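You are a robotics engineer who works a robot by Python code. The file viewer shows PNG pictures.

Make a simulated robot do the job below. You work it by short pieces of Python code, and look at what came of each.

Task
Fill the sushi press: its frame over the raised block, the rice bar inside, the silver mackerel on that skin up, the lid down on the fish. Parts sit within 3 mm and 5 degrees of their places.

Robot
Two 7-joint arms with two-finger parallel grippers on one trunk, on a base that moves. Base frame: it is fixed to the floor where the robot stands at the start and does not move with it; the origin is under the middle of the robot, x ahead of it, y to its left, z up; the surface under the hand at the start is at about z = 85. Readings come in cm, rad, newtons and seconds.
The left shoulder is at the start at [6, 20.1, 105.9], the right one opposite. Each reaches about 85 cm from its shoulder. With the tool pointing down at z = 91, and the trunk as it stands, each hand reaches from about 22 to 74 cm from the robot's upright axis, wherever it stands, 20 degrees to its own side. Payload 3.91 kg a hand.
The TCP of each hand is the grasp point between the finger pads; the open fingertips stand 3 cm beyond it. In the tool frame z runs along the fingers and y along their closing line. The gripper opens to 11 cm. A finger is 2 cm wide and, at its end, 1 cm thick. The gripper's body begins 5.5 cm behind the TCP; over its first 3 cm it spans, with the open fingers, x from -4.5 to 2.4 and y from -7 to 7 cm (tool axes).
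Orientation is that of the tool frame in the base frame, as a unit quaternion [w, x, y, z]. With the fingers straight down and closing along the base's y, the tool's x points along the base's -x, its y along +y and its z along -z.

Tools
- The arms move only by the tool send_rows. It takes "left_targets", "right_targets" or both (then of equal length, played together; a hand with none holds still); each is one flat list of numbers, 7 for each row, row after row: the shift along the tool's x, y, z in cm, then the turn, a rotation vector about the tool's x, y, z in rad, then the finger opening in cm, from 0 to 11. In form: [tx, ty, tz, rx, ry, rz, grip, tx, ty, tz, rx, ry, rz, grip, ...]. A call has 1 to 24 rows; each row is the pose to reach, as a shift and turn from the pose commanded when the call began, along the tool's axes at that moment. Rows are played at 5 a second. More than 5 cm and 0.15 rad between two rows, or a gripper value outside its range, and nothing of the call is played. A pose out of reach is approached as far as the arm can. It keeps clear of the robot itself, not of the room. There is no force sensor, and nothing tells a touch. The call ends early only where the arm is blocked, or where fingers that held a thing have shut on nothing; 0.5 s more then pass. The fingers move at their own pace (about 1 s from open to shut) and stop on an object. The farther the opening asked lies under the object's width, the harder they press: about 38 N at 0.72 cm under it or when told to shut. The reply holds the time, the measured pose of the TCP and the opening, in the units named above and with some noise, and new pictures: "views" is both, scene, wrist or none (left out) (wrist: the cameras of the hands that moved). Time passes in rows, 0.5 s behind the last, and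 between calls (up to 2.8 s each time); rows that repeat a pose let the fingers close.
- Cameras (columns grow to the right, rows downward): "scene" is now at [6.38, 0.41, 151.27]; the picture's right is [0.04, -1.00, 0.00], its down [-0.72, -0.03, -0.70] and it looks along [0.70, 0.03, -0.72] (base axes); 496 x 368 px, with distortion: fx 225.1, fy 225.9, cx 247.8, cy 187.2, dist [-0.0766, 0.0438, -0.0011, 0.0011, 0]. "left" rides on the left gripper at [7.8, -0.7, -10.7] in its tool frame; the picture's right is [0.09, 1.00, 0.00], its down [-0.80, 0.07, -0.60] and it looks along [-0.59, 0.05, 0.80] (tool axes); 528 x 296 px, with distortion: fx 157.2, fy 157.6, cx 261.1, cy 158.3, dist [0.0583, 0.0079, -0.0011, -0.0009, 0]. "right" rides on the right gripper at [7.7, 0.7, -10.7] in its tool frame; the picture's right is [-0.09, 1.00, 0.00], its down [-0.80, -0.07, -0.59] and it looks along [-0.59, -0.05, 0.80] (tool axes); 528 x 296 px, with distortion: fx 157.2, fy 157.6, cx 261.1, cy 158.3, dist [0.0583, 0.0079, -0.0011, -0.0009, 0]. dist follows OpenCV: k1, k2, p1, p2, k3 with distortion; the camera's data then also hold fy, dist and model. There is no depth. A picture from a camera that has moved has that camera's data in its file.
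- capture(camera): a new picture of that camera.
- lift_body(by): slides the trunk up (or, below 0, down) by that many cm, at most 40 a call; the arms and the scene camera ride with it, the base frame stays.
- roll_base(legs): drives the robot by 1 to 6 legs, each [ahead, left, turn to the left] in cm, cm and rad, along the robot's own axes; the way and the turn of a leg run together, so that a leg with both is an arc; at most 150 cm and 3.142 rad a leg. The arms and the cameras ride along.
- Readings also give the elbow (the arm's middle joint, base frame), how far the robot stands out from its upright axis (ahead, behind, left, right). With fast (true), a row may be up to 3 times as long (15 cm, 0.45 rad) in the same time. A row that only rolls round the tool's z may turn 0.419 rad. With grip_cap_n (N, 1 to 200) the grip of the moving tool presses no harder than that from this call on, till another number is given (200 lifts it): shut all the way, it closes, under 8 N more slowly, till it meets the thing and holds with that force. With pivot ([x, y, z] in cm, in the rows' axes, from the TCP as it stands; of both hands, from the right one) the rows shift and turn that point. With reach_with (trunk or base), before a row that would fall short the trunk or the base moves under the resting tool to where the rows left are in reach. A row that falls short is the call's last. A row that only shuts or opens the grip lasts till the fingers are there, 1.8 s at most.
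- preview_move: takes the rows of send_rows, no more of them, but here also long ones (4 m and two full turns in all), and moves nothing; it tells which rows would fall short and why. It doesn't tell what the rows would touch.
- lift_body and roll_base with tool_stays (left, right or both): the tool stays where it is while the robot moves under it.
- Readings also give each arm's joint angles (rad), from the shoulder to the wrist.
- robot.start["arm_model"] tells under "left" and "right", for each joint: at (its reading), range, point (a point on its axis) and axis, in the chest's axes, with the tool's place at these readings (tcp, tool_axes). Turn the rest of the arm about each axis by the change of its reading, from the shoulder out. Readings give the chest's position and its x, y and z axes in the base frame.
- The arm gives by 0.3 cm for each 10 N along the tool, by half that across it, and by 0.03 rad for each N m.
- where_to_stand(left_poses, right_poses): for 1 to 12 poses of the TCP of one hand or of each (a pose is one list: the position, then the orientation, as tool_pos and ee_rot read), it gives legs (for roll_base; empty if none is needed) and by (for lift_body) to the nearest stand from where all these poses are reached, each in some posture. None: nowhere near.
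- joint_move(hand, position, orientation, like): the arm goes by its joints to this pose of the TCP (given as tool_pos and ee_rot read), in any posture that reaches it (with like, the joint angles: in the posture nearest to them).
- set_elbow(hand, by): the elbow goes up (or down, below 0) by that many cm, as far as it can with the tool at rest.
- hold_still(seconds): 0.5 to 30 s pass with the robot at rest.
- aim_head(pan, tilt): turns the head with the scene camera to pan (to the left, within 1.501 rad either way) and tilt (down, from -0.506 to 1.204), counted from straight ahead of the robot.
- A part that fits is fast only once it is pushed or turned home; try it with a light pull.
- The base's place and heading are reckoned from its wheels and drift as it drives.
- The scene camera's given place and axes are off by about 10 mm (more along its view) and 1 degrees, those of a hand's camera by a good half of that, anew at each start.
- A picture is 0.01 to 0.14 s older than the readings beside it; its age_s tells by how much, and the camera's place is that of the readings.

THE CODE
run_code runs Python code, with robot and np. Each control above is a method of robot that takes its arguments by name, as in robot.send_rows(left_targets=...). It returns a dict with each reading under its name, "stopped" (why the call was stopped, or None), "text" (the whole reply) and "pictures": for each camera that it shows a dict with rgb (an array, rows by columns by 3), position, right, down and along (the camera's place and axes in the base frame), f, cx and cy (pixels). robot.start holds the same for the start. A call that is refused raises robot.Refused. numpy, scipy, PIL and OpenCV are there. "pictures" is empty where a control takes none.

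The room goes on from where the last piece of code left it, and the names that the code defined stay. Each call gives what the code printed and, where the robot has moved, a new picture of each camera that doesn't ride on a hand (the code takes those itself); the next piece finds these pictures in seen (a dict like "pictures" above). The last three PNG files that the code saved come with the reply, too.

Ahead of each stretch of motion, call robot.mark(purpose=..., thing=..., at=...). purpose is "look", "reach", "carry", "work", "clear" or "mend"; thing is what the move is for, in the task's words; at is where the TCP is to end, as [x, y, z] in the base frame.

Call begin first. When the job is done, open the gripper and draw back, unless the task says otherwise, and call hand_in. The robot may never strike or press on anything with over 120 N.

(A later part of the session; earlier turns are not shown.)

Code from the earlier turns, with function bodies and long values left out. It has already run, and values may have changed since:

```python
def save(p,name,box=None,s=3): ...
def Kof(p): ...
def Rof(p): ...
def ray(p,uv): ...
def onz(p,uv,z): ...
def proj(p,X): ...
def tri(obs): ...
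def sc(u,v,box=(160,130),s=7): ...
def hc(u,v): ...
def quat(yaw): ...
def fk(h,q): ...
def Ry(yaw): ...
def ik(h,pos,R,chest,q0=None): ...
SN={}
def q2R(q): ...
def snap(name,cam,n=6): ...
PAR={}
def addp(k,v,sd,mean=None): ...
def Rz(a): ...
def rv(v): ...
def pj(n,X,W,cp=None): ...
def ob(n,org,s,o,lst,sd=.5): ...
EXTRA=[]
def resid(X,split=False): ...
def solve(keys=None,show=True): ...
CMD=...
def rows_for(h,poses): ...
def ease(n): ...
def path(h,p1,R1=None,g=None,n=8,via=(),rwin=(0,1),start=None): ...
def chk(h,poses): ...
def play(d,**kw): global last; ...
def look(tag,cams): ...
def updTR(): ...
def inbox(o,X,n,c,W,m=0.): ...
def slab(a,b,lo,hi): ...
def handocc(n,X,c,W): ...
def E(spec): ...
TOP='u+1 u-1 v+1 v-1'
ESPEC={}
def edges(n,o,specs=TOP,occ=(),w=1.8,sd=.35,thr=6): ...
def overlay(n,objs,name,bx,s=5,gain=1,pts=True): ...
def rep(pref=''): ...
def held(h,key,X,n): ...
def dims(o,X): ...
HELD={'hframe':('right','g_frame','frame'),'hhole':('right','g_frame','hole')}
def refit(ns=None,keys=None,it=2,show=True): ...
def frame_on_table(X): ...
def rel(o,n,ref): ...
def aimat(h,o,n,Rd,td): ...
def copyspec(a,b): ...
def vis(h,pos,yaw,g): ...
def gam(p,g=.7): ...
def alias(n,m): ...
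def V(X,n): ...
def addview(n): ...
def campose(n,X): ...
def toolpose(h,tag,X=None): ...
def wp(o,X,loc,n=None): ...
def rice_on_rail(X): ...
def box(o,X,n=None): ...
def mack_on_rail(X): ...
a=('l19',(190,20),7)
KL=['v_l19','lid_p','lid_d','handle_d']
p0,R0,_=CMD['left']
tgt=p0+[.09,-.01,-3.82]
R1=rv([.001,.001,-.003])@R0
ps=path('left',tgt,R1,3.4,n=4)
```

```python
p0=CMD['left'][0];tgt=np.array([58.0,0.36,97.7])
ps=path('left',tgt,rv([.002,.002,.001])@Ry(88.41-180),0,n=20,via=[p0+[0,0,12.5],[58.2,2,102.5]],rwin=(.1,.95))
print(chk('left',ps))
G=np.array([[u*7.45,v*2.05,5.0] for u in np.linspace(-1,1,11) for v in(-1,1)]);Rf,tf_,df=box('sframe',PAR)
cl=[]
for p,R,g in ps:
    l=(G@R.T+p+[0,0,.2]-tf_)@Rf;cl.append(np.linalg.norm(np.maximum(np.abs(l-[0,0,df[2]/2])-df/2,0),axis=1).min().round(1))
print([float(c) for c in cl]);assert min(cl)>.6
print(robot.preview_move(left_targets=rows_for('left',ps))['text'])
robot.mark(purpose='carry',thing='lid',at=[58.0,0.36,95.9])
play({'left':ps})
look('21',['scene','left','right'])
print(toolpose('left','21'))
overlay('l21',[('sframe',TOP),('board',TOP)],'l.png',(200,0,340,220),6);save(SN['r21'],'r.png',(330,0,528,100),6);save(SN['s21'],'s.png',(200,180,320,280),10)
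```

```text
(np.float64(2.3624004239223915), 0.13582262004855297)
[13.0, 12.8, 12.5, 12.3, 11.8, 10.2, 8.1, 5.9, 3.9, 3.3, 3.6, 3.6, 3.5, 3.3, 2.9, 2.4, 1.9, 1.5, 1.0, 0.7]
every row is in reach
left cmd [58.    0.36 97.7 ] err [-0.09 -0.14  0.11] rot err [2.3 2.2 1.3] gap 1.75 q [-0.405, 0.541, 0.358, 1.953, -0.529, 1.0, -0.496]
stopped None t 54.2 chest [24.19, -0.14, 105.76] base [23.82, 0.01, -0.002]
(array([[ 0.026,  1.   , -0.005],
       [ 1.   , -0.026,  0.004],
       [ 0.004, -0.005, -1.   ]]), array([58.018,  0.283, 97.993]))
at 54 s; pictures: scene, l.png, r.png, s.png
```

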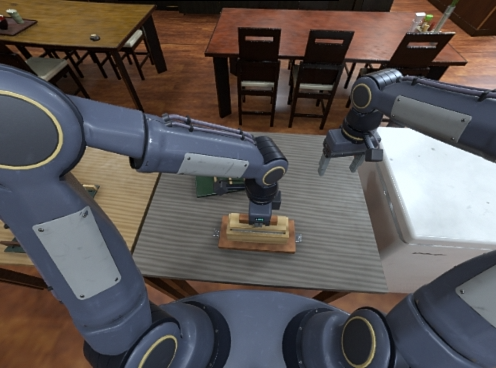

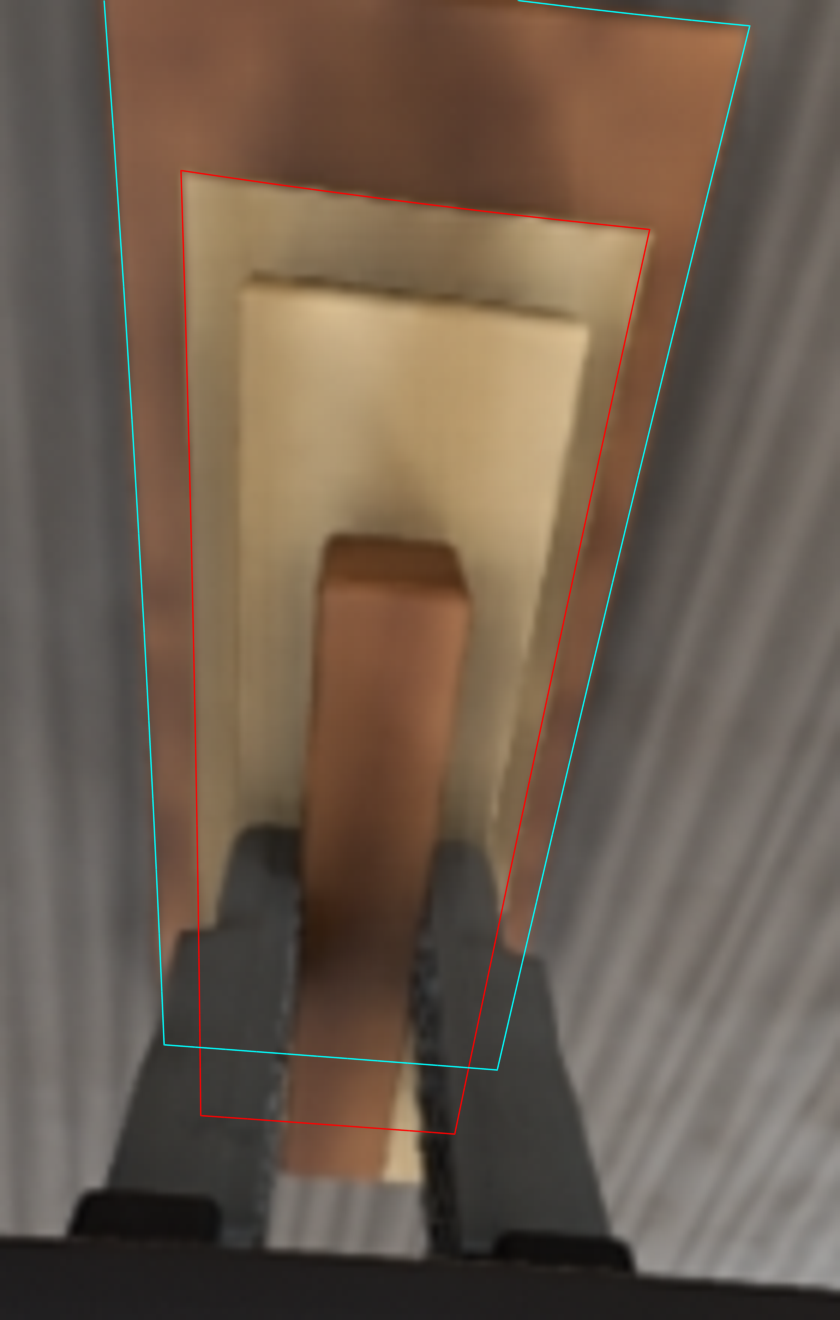

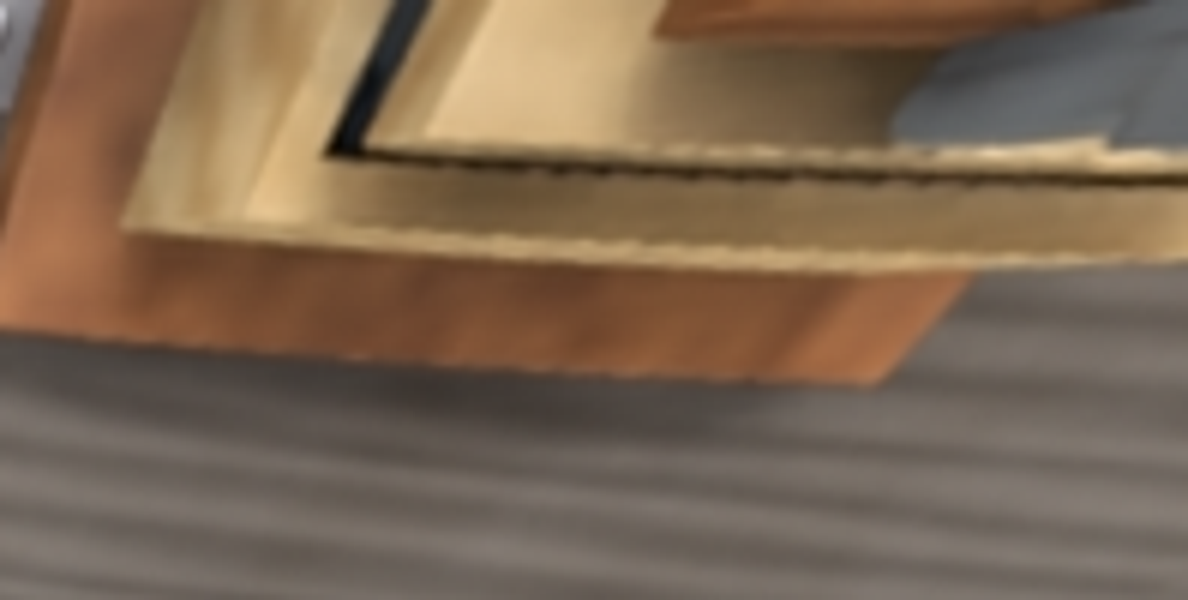

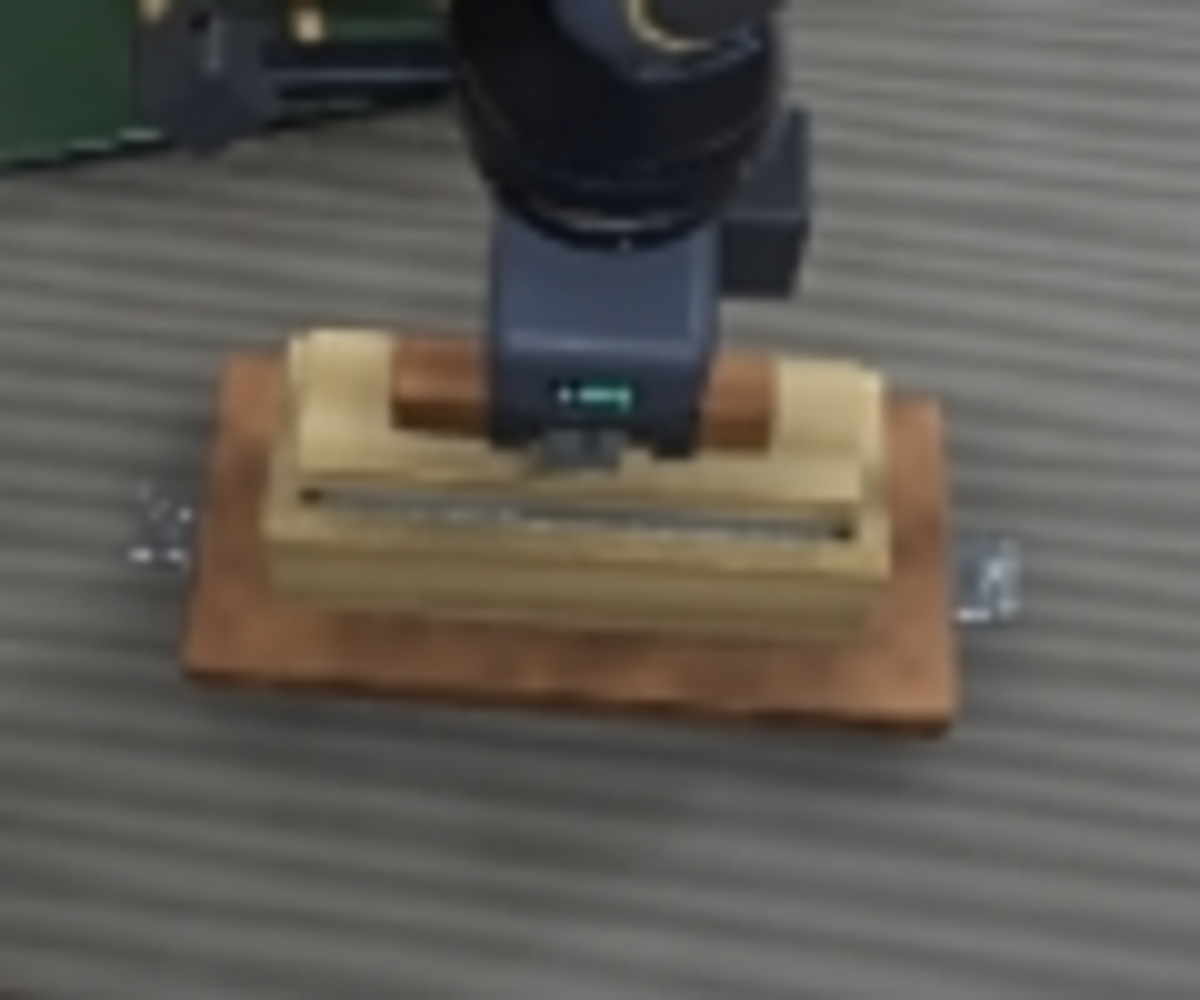

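```python
HELD['hlid']=('left','g_lid','lid');HELD['hhandle']=('left','g_lid','handle');addp('g_lid',[0,0,-5,0,0,0],[1,.06,1,.01,.03,.01])
ob('l20',(0,0),4,'hlid',[(-1,-1,1,957,186),(-1,1,1,1194,213)],.7)
solve(['g_lid'],show=False)
def sp(n,o,s,w=1.8,sd=.35,thr=4): ESPEC[(n,o)]=(s,(),w,sd,thr)
sp('l20','hlid','u-1 v+1:0:.35 v-1:0:.35');sp('l20','hhandle','u-0 v+1:0:.35 v-1:0:.35');sp('l20','board','u+0:0:.3 u+0:.7:1 v-1:.85:1',2.5)
sp('l21','hhandle','u-0 v+1:0:.35 v-1:0:.35');sp('l21','hlid','v+1:0:.2 v-1:0:.12')
sp('l21','sframe','u+1 v+1:.55:1 v-1:.55:1');sp('l21','board','v+1:.5:1 v-1:.5:1 u+1:0:.25')
sp('r21','hlid','u+0 v+0:.3:1',2.2);sp('r21','hhandle','u+0',2.5);sp('r21','shole','u-1 v-1');sp('r21','board','v-1');ESPEC[('r21','sal')]=ESPEC[('r13','sal')]
sp('s21','board','u+1 u-1 v+1')
def lid_on_table(X):
    R,t,d=box('hlid',X,'l20');return np.r_[(t[2]-X['zt'][0])/.03,R[2,0]/.002,R[2,1]/.006]
EXTRA.append(lid_on_table)
KL=['v_l19','lid_p','lid_d','handle_d','g_lid','v_l20','v_l21','v_r21','v_s21']
refit(['l20','l21','r21','s21'],KL,it=3,show=True);rep('20');rep('21')
rel('hlid','l21','sframe');print(toolpose('left','21',PAR)[1],PAR['v_l21'],PAR['v_l20'],dims('hole',PAR))
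overlay('l21',[('hlid',TOP),('hhandle',TOP),('sframe',TOP),('shole',TOP)],'l.png',(200,0,340,220),6);overlay('r21',['hlid',('shole',TOP),'hhandle'],'r.png',(330,0,528,100),6)
```

```text
cost 912.5709967223897 4498
lid_p [59.567 24.614  8.441] +- [0.011 0.013 0.087]
lid_d [14.844  4.059  1.588] +- [0.023 0.012 0.038]
handle_d [9.928 1.736 2.138] +- [0.025 0.01  0.044]
g_lid [-0.049 -0.022 -5.042  0.012 -0.008 -0.003] +- [0.014 0.01  0.034 0.002 0.002 0.001]
('l20', 'hlid', 'pt') 4 rms 0.37 | ('l20', 'hlid', 'e') 42 rms 0.66 | ('l20', 'hhandle', 'e') 27 rms 1.38 | ('l20', 'board', 'e') 33 rms 0.61 | 
('l21', 'hhandle', 'e') 27 rms 1.08 | ('l21', 'hlid', 'e') 18 rms 1.38 | ('l21', 'sframe', 'e') 42 rms 0.63 | ('l21', 'board', 'e') 30 rms 0.63 | ('r21', 'hlid', 'e') 14 rms 0.45 | ('r21', 'shole', 'e') 6 rms 0.35 | ('r21', 'board', 'e') 14 rms 0.63 | ('r21', 'sal', 'e') 17 rms 1.09 | ('s21', 'board', 'e') 27 rms 1.18 | 
hlid - sframe d [-0.002  0.072  5.975] rot mrad [-2.945 -7.396 -0.451]
[57.991  0.296 97.941] [-0.045  0.002 -0.045  0.001 -0.001  0.001] [-0.115  0.027  0.069  0.     0.001 -0.001] [14.942  4.182  5.224]
at 54 s; pictures: l.png, r.png
```

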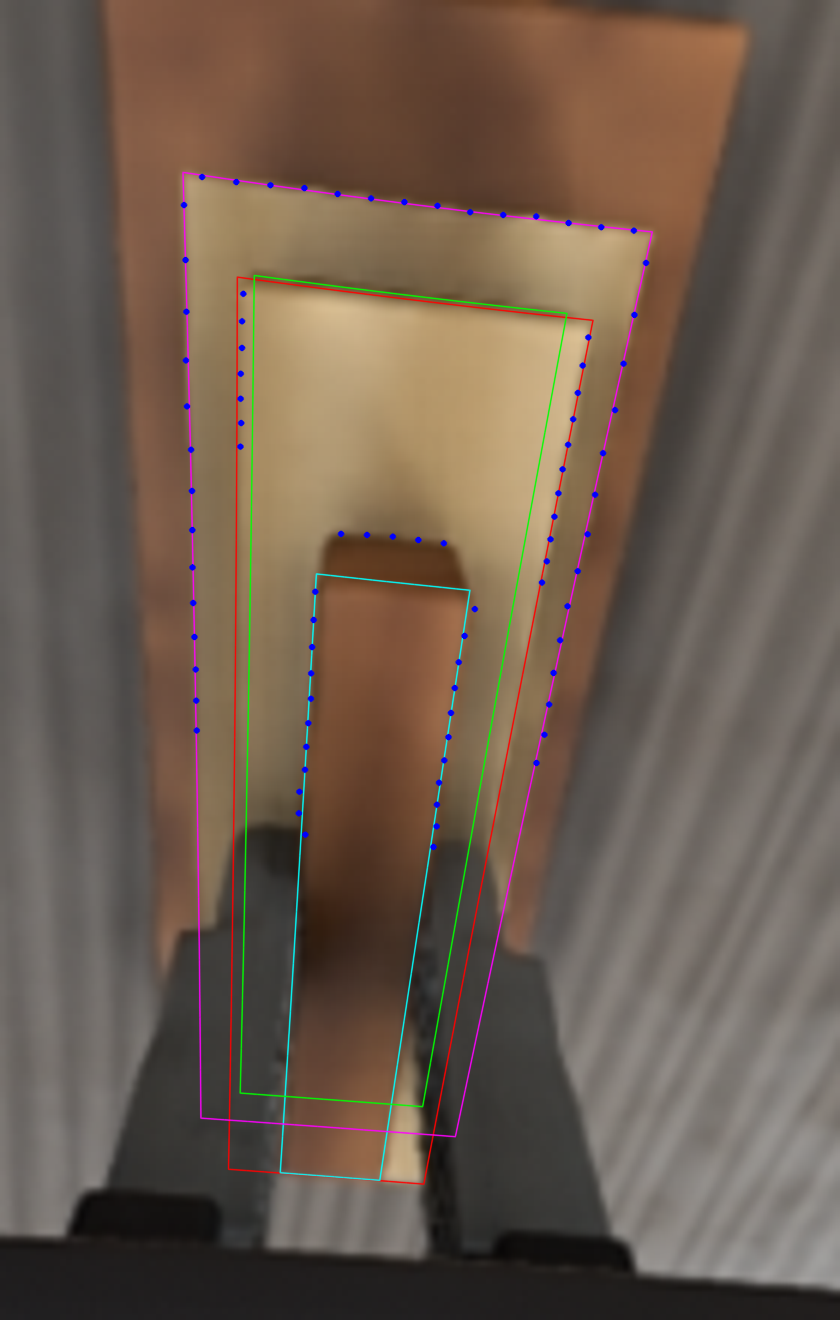

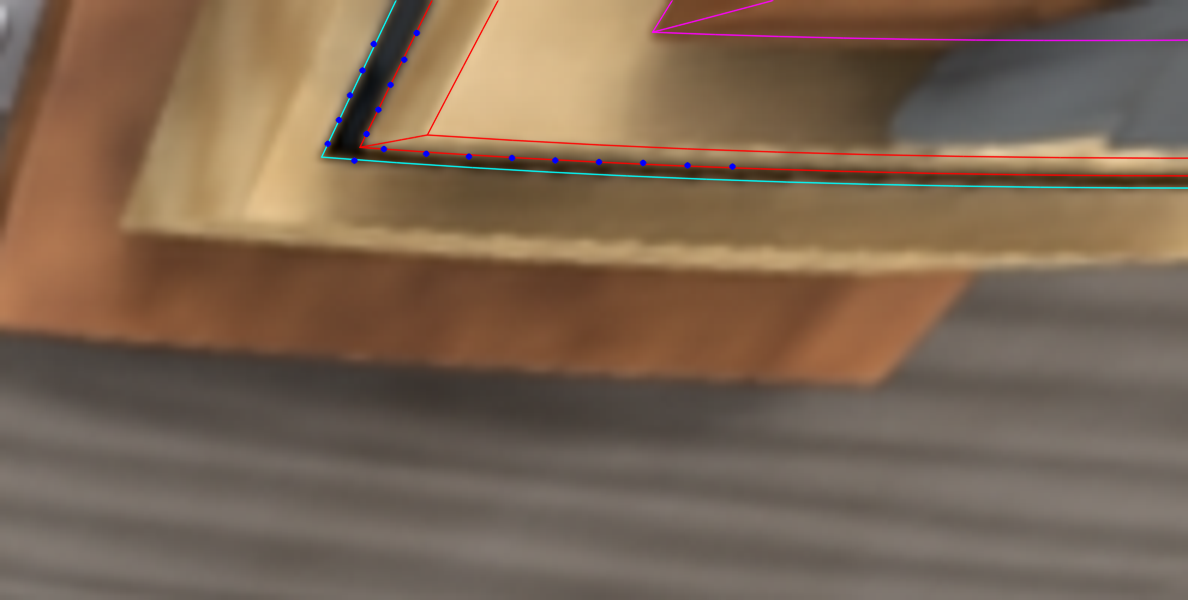

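```python
p0,R0,_=CMD['left']
play({'left':[(p0+[0.0,-0.04,-dz],R0,0.) for dz in (.25,.6,.9,1.15)]})
look('22',['scene','left','right']);copyspec('21','22')
for k in [('r22','hlid'),('r22','shole'),('l22','hlid')]: ESPEC.pop(k)
refit(['l22','r22','s22'],['v_l22','v_r22','v_s22'],it=3,show=False);rep('22')
rel('hlid','l22','sframe');print(toolpose('left','22',PAR)[1],toolpose('left','22')[1])
overlay('l22',[('hhandle',TOP),('sframe',TOP)],'l.png',(200,0,340,220),6,1,False);overlay('r22',[('hlid',TOP),'hhandle'],'r.png',(330,0,528,100),6)
```

```text
left cmd [58.    0.32 96.55] err [-0.07  0.01  0.09] rot err [0.9 0.8 1.3] gap 1.75 q [-0.405, 0.56, 0.347, 1.97, -0.546, 0.963, -0.482]
stopped None t 55.4 chest [24.19, -0.14, 105.76] base [23.82, 0.01, -0.002]
('l22', 'hhandle', 'e') 27 rms 1.26 | ('l22', 'sframe', 'e') 42 rms 0.54 | ('l22', 'board', 'e') 27 rms 0.59 | ('r22', 'hhandle', 'e') 1 rms 0.20 | ('r22', 'board', 'e') 14 rms 0.66 | ('r22', 'sal', 'e') 17 rms 0.93 | ('s22', 'board', 'e') 27 rms 0.82 | 
hlid - sframe d [-0.053  0.047  4.793] rot mrad [-5.541 -3.429 -1.168]
[57.961  0.285 96.758] [57.945  0.323 96.788]
at 55 s; pictures: scene, l.png, r.png
```

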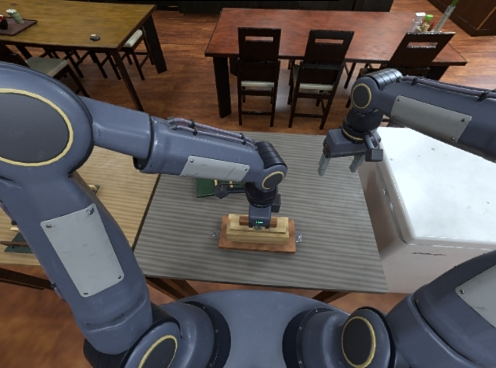

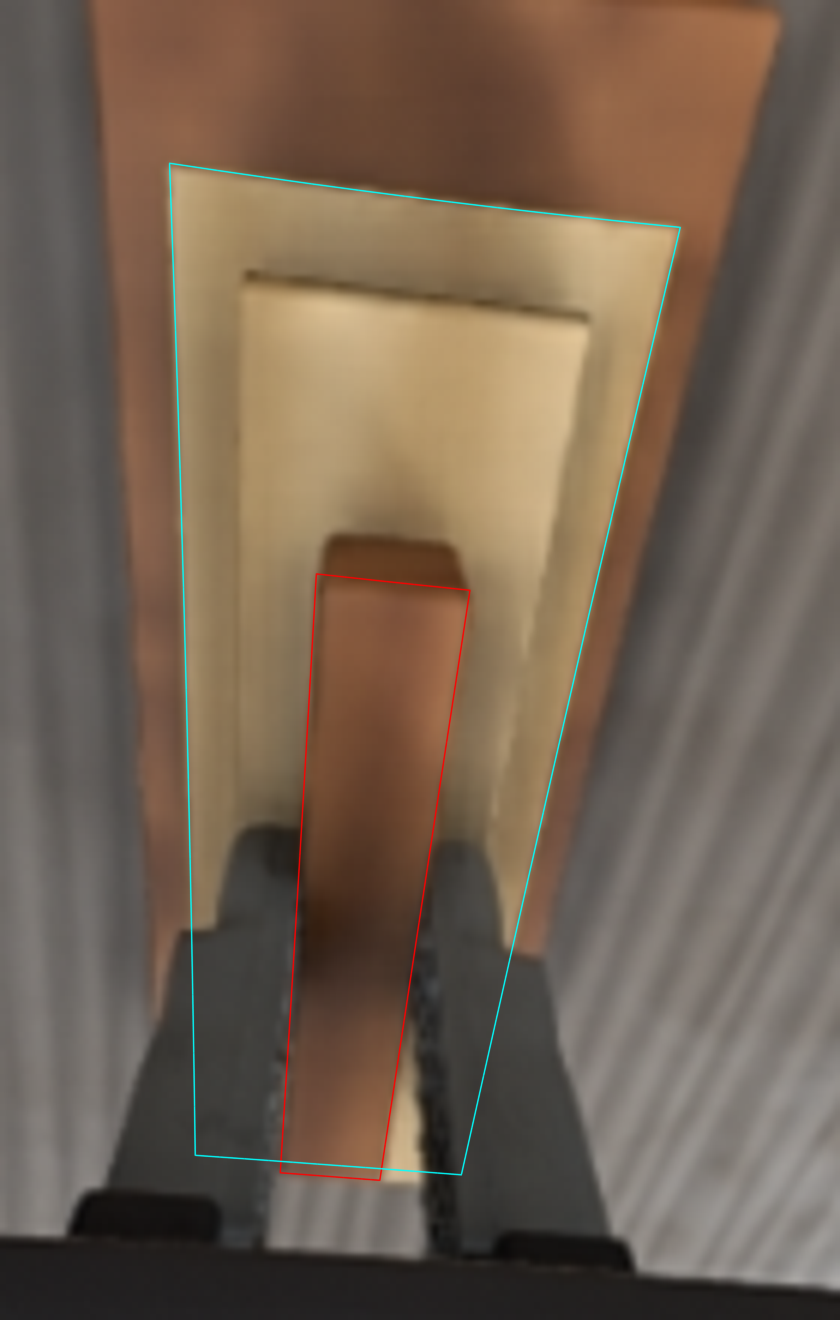

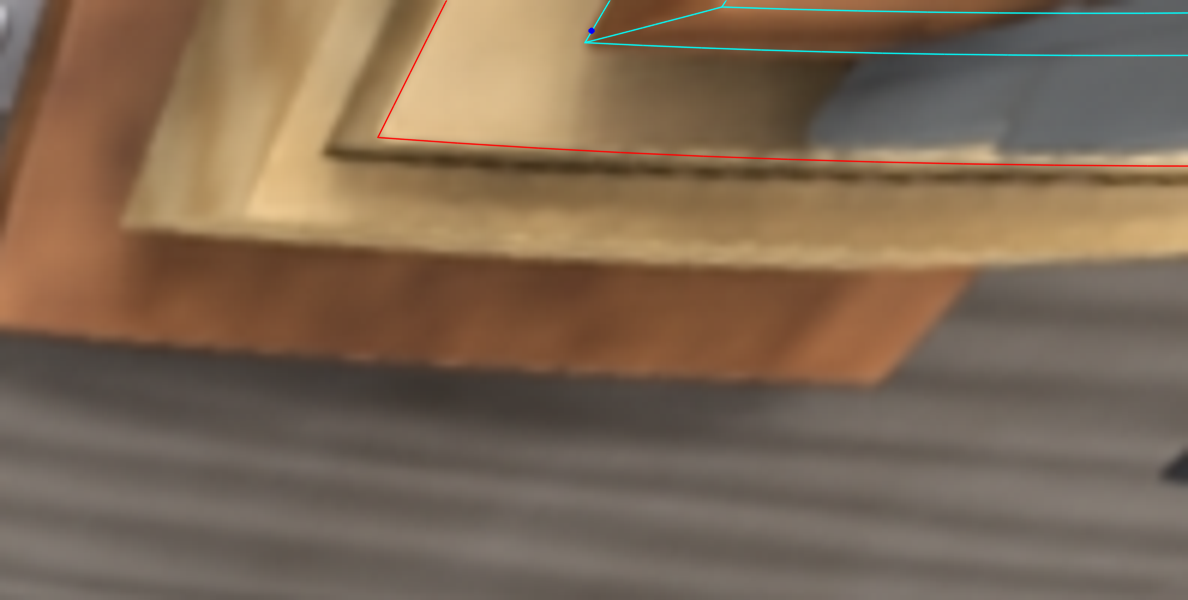

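```python
p0,R0,_=CMD['left']
robot.mark(purpose='work',thing='lid',at=(p0+[0.03,0,-.6]).tolist())
play({'left':[(p0+[0.03,0,-dz],R0,0.) for dz in (.3,.55,.78,.95)]})
look('23',['scene','left','right']);copyspec('22','23')
refit(['l23','r23','s23'],['v_l23','v_r23','v_s23'],it=3,show=False);rep('23')
rel('hlid','l23','sframe');print(toolpose('left','23',PAR)[1],toolpose('left','23')[1],'lid bottom',wp('hlid',PAR,[[-1,0,0],[1,0,0]],'l23'),'fish top',wp('smack',PAR,[0,0,1]))
overlay('l23',[('hhandle',TOP),('sframe',TOP)],'l.png',(200,0,340,220),6,1,False);overlay('r23',[('hlid',TOP),'hhandle'],'r.png',(330,0,528,100),6)
```

```text
left cmd [58.03  0.32 95.6 ] err [-0.06 -0.08  0.38] rot err [ 5.1 -0.7  1.3] gap 1.75 q [-0.407, 0.578, 0.339, 1.974, -0.56, 0.946, -0.473]
stopped None t 56.4 chest [24.15, -0.12, 105.78] base [23.82, 0.01, -0.002]
('l23', 'hhandle', 'e') 27 rms 1.32 | ('l23', 'sframe', 'e') 42 rms 0.41 | ('l23', 'board', 'e') 27 rms 0.69 | ('r23', 'board', 'e') 13 rms 0.51 | ('r23', 'sal', 'e') 17 rms 0.89 | ('s23', 'board', 'e') 26 rms 1.01 | ('r23', 'hhandle', 'e') 2 rms 0.13 | 
hlid - sframe d [0.032 0.045 4.141] rot mrad [-4.01  -6.39  -2.406]
[58.03   0.275 96.106] [57.909  0.423 96.225] lid bottom [[58.207  7.765 91.037]
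 [57.758 -7.071 91.093]] fish top [[57.95   0.302 91.166]]
at 56 s; pictures: scene, l.png, r.png
```

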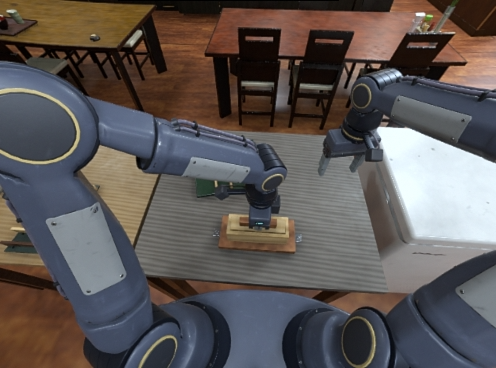

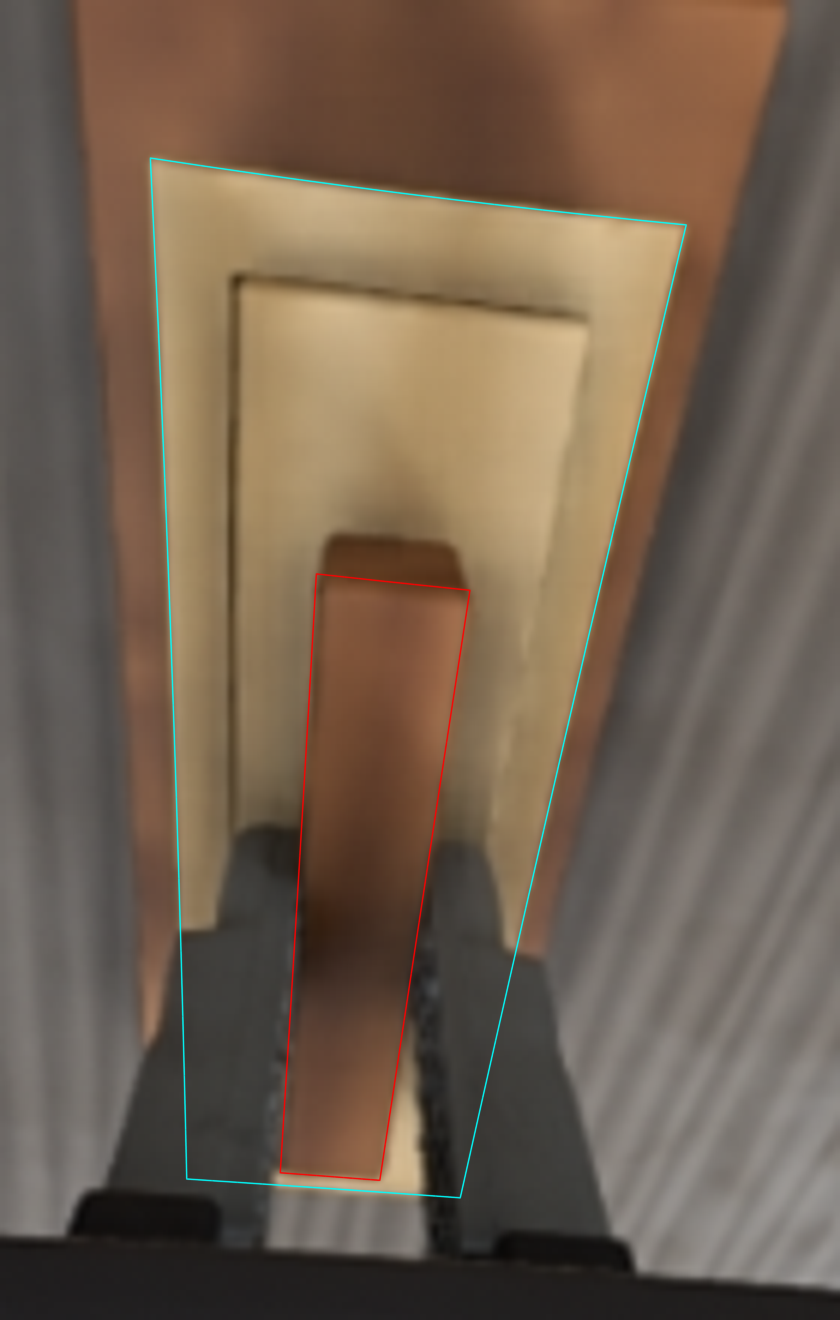

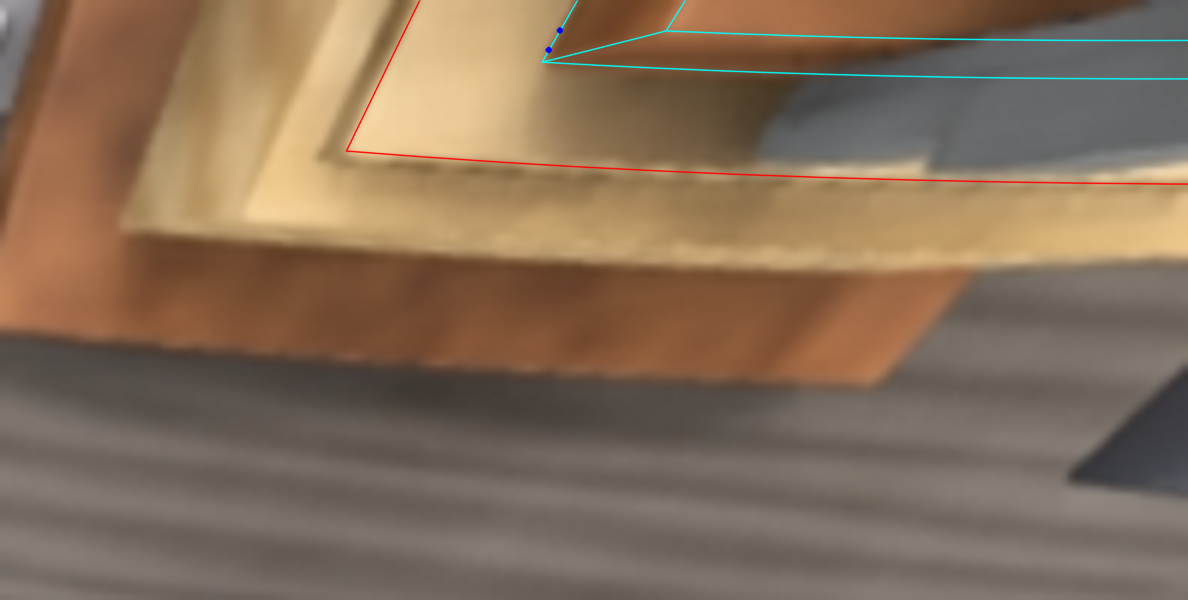

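```python
p0,R0,_=CMD['left'];tgt=np.array([58.,13.,109.])
ps=[(p0+[0,0,.25],R0,4.5)]
ps+=path('left',tgt,R0,7.,n=9,via=[p0+[0,0,7],p0+[0,1.5,11]],start=ps[0])
print(chk('left',ps),[p[0].round(1).tolist() for p in ps])
robot.mark(purpose='clear',thing='lid',at=tgt.tolist())
play({'left':ps})
look('24',['scene','left','right'])
addp('slid',[*PAR['sframe_p'],0,0,0],[.3,.3,2,.5,.05,.05])
sp('l24','board','u+0 v+1:.4:1 v-1:.4:1',2.5);sp('l24','sframe','v+1 v-1 u-1 u+0',2.2);sp('l24','shandle','u+0 v+1 v-1 u-1',2.2)
sp('r24','board','v-1');ESPEC[('r24','sal')]=ESPEC[('r13','sal')];sp('r24','sframe','v-0');sp('r24','shandle','u-0 v-0:0:.7',2.5)
sp('s24','board','u+1 u-1 v+1');sp('s24','sframe',TOP);sp('s24','shandle','u+1 u-1 v-1 v+0')
refit(['l24','r24','s24'],['v_l24','v_r24','v_s24','slid'],it=3);rep('24')
rel('sframe','l24','block');rel('slid','l24','block')
overlay('l24',[('slid',TOP),('sframe',TOP+' u+0')],'l.png',(200,80,330,210),8,1.1,False);overlay('r24',[('slid',TOP)],'r.png',(330,0,528,100),6);save(SN['s24'],'s.png',(170,120,330,280),7)
```

```text
(np.float64(2.9894490372611537), 0.0) [[58.0, 0.3, 95.8], [58.0, 0.3, 97.1], [58.0, 0.5, 98.9], [58.0, 0.9, 101.0], [58.0, 1.8, 103.1], [58.0, 3.3, 105.0], [58.0, 5.6, 106.5], [58.0, 8.3, 107.7], [58.0, 11.1, 108.5], [58.0, 13.0, 109.0]]
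left cmd [ 58.  13. 109.] err [-0.1  -0.03  0.02] rot err [-2.   0.8  1.3] gap 7.01 q [-0.169, 0.108, 0.347, 1.923, -0.349, 1.312, -0.953]
stopped None t 58.9 chest [24.15, -0.09, 105.76] base [23.82, 0.01, -0.002]
cost 1104.7785364598699 5018
slid [57.98   0.401 88.594  0.04  -0.002 -0.007] +- [0.039 0.059 0.26  0.045 0.014 0.013]
('l24', 'board', 'e') 31 rms 2.00 | ('l24', 'sframe', 'e') 39 rms 0.86 | ('l24', 'shandle', 'e') 22 rms 1.39 | ('r24', 'board', 'e') 14 rms 0.57 | ('r24', 'sal', 'e') 17 rms 1.06 | ('r24', 'sframe', 'e') 14 rms 0.64 | ('r24', 'shandle', 'e') 10 rms 1.51 | ('s24', 'board', 'e') 27 rms 1.09 | ('s24', 'sframe', 'e') 36 rms 0.44 | ('s24', 'shandle', 'e') 22 rms 0.45 | 
sframe - block d [-0.037  0.047  0.   ] rot mrad [ 0.     0.    -1.493]
slid - block d [-0.008  0.147  4.281] rot mrad [ 6.504 -2.076  1.789]
at 59 s; pictures: scene, l.png, r.png, s.png
```

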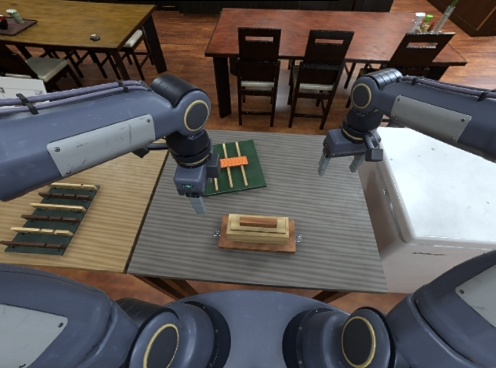

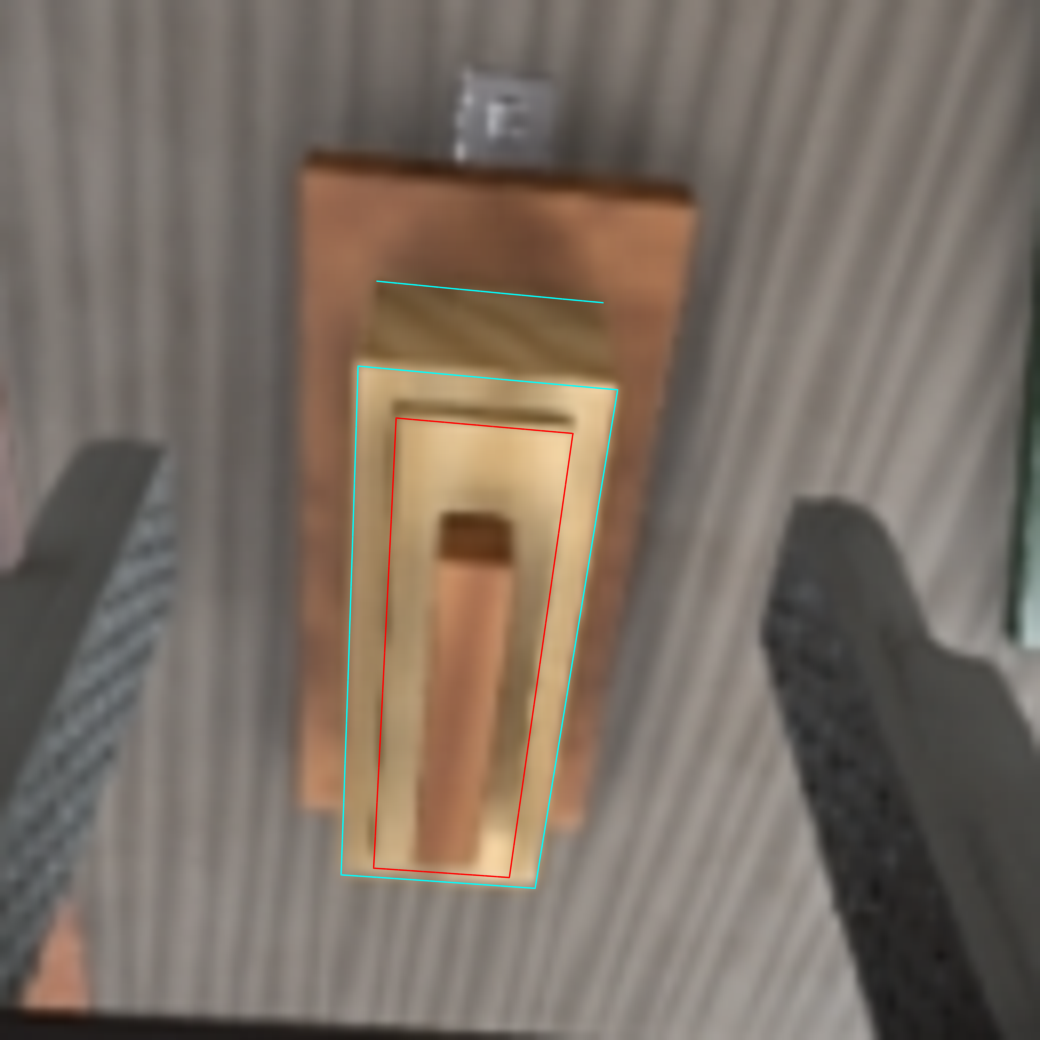

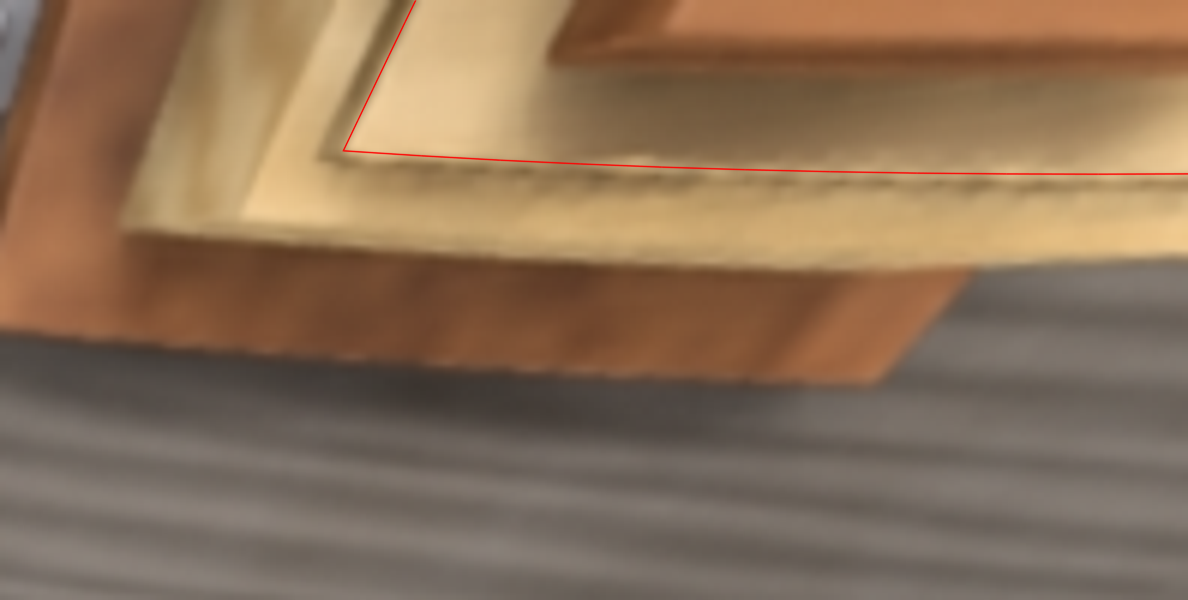

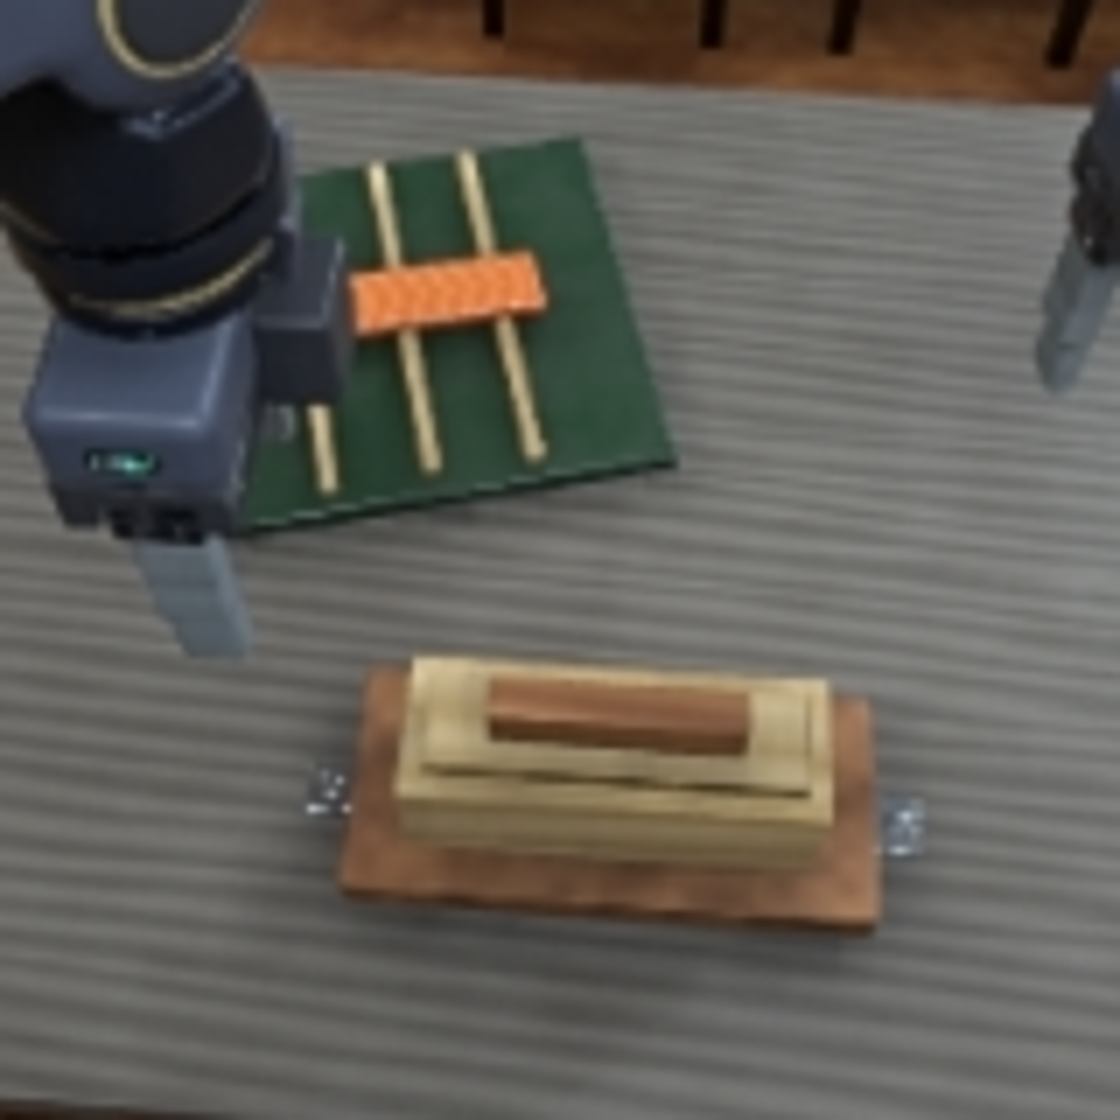

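Request:
hand_in()

```text
Handed in.
```

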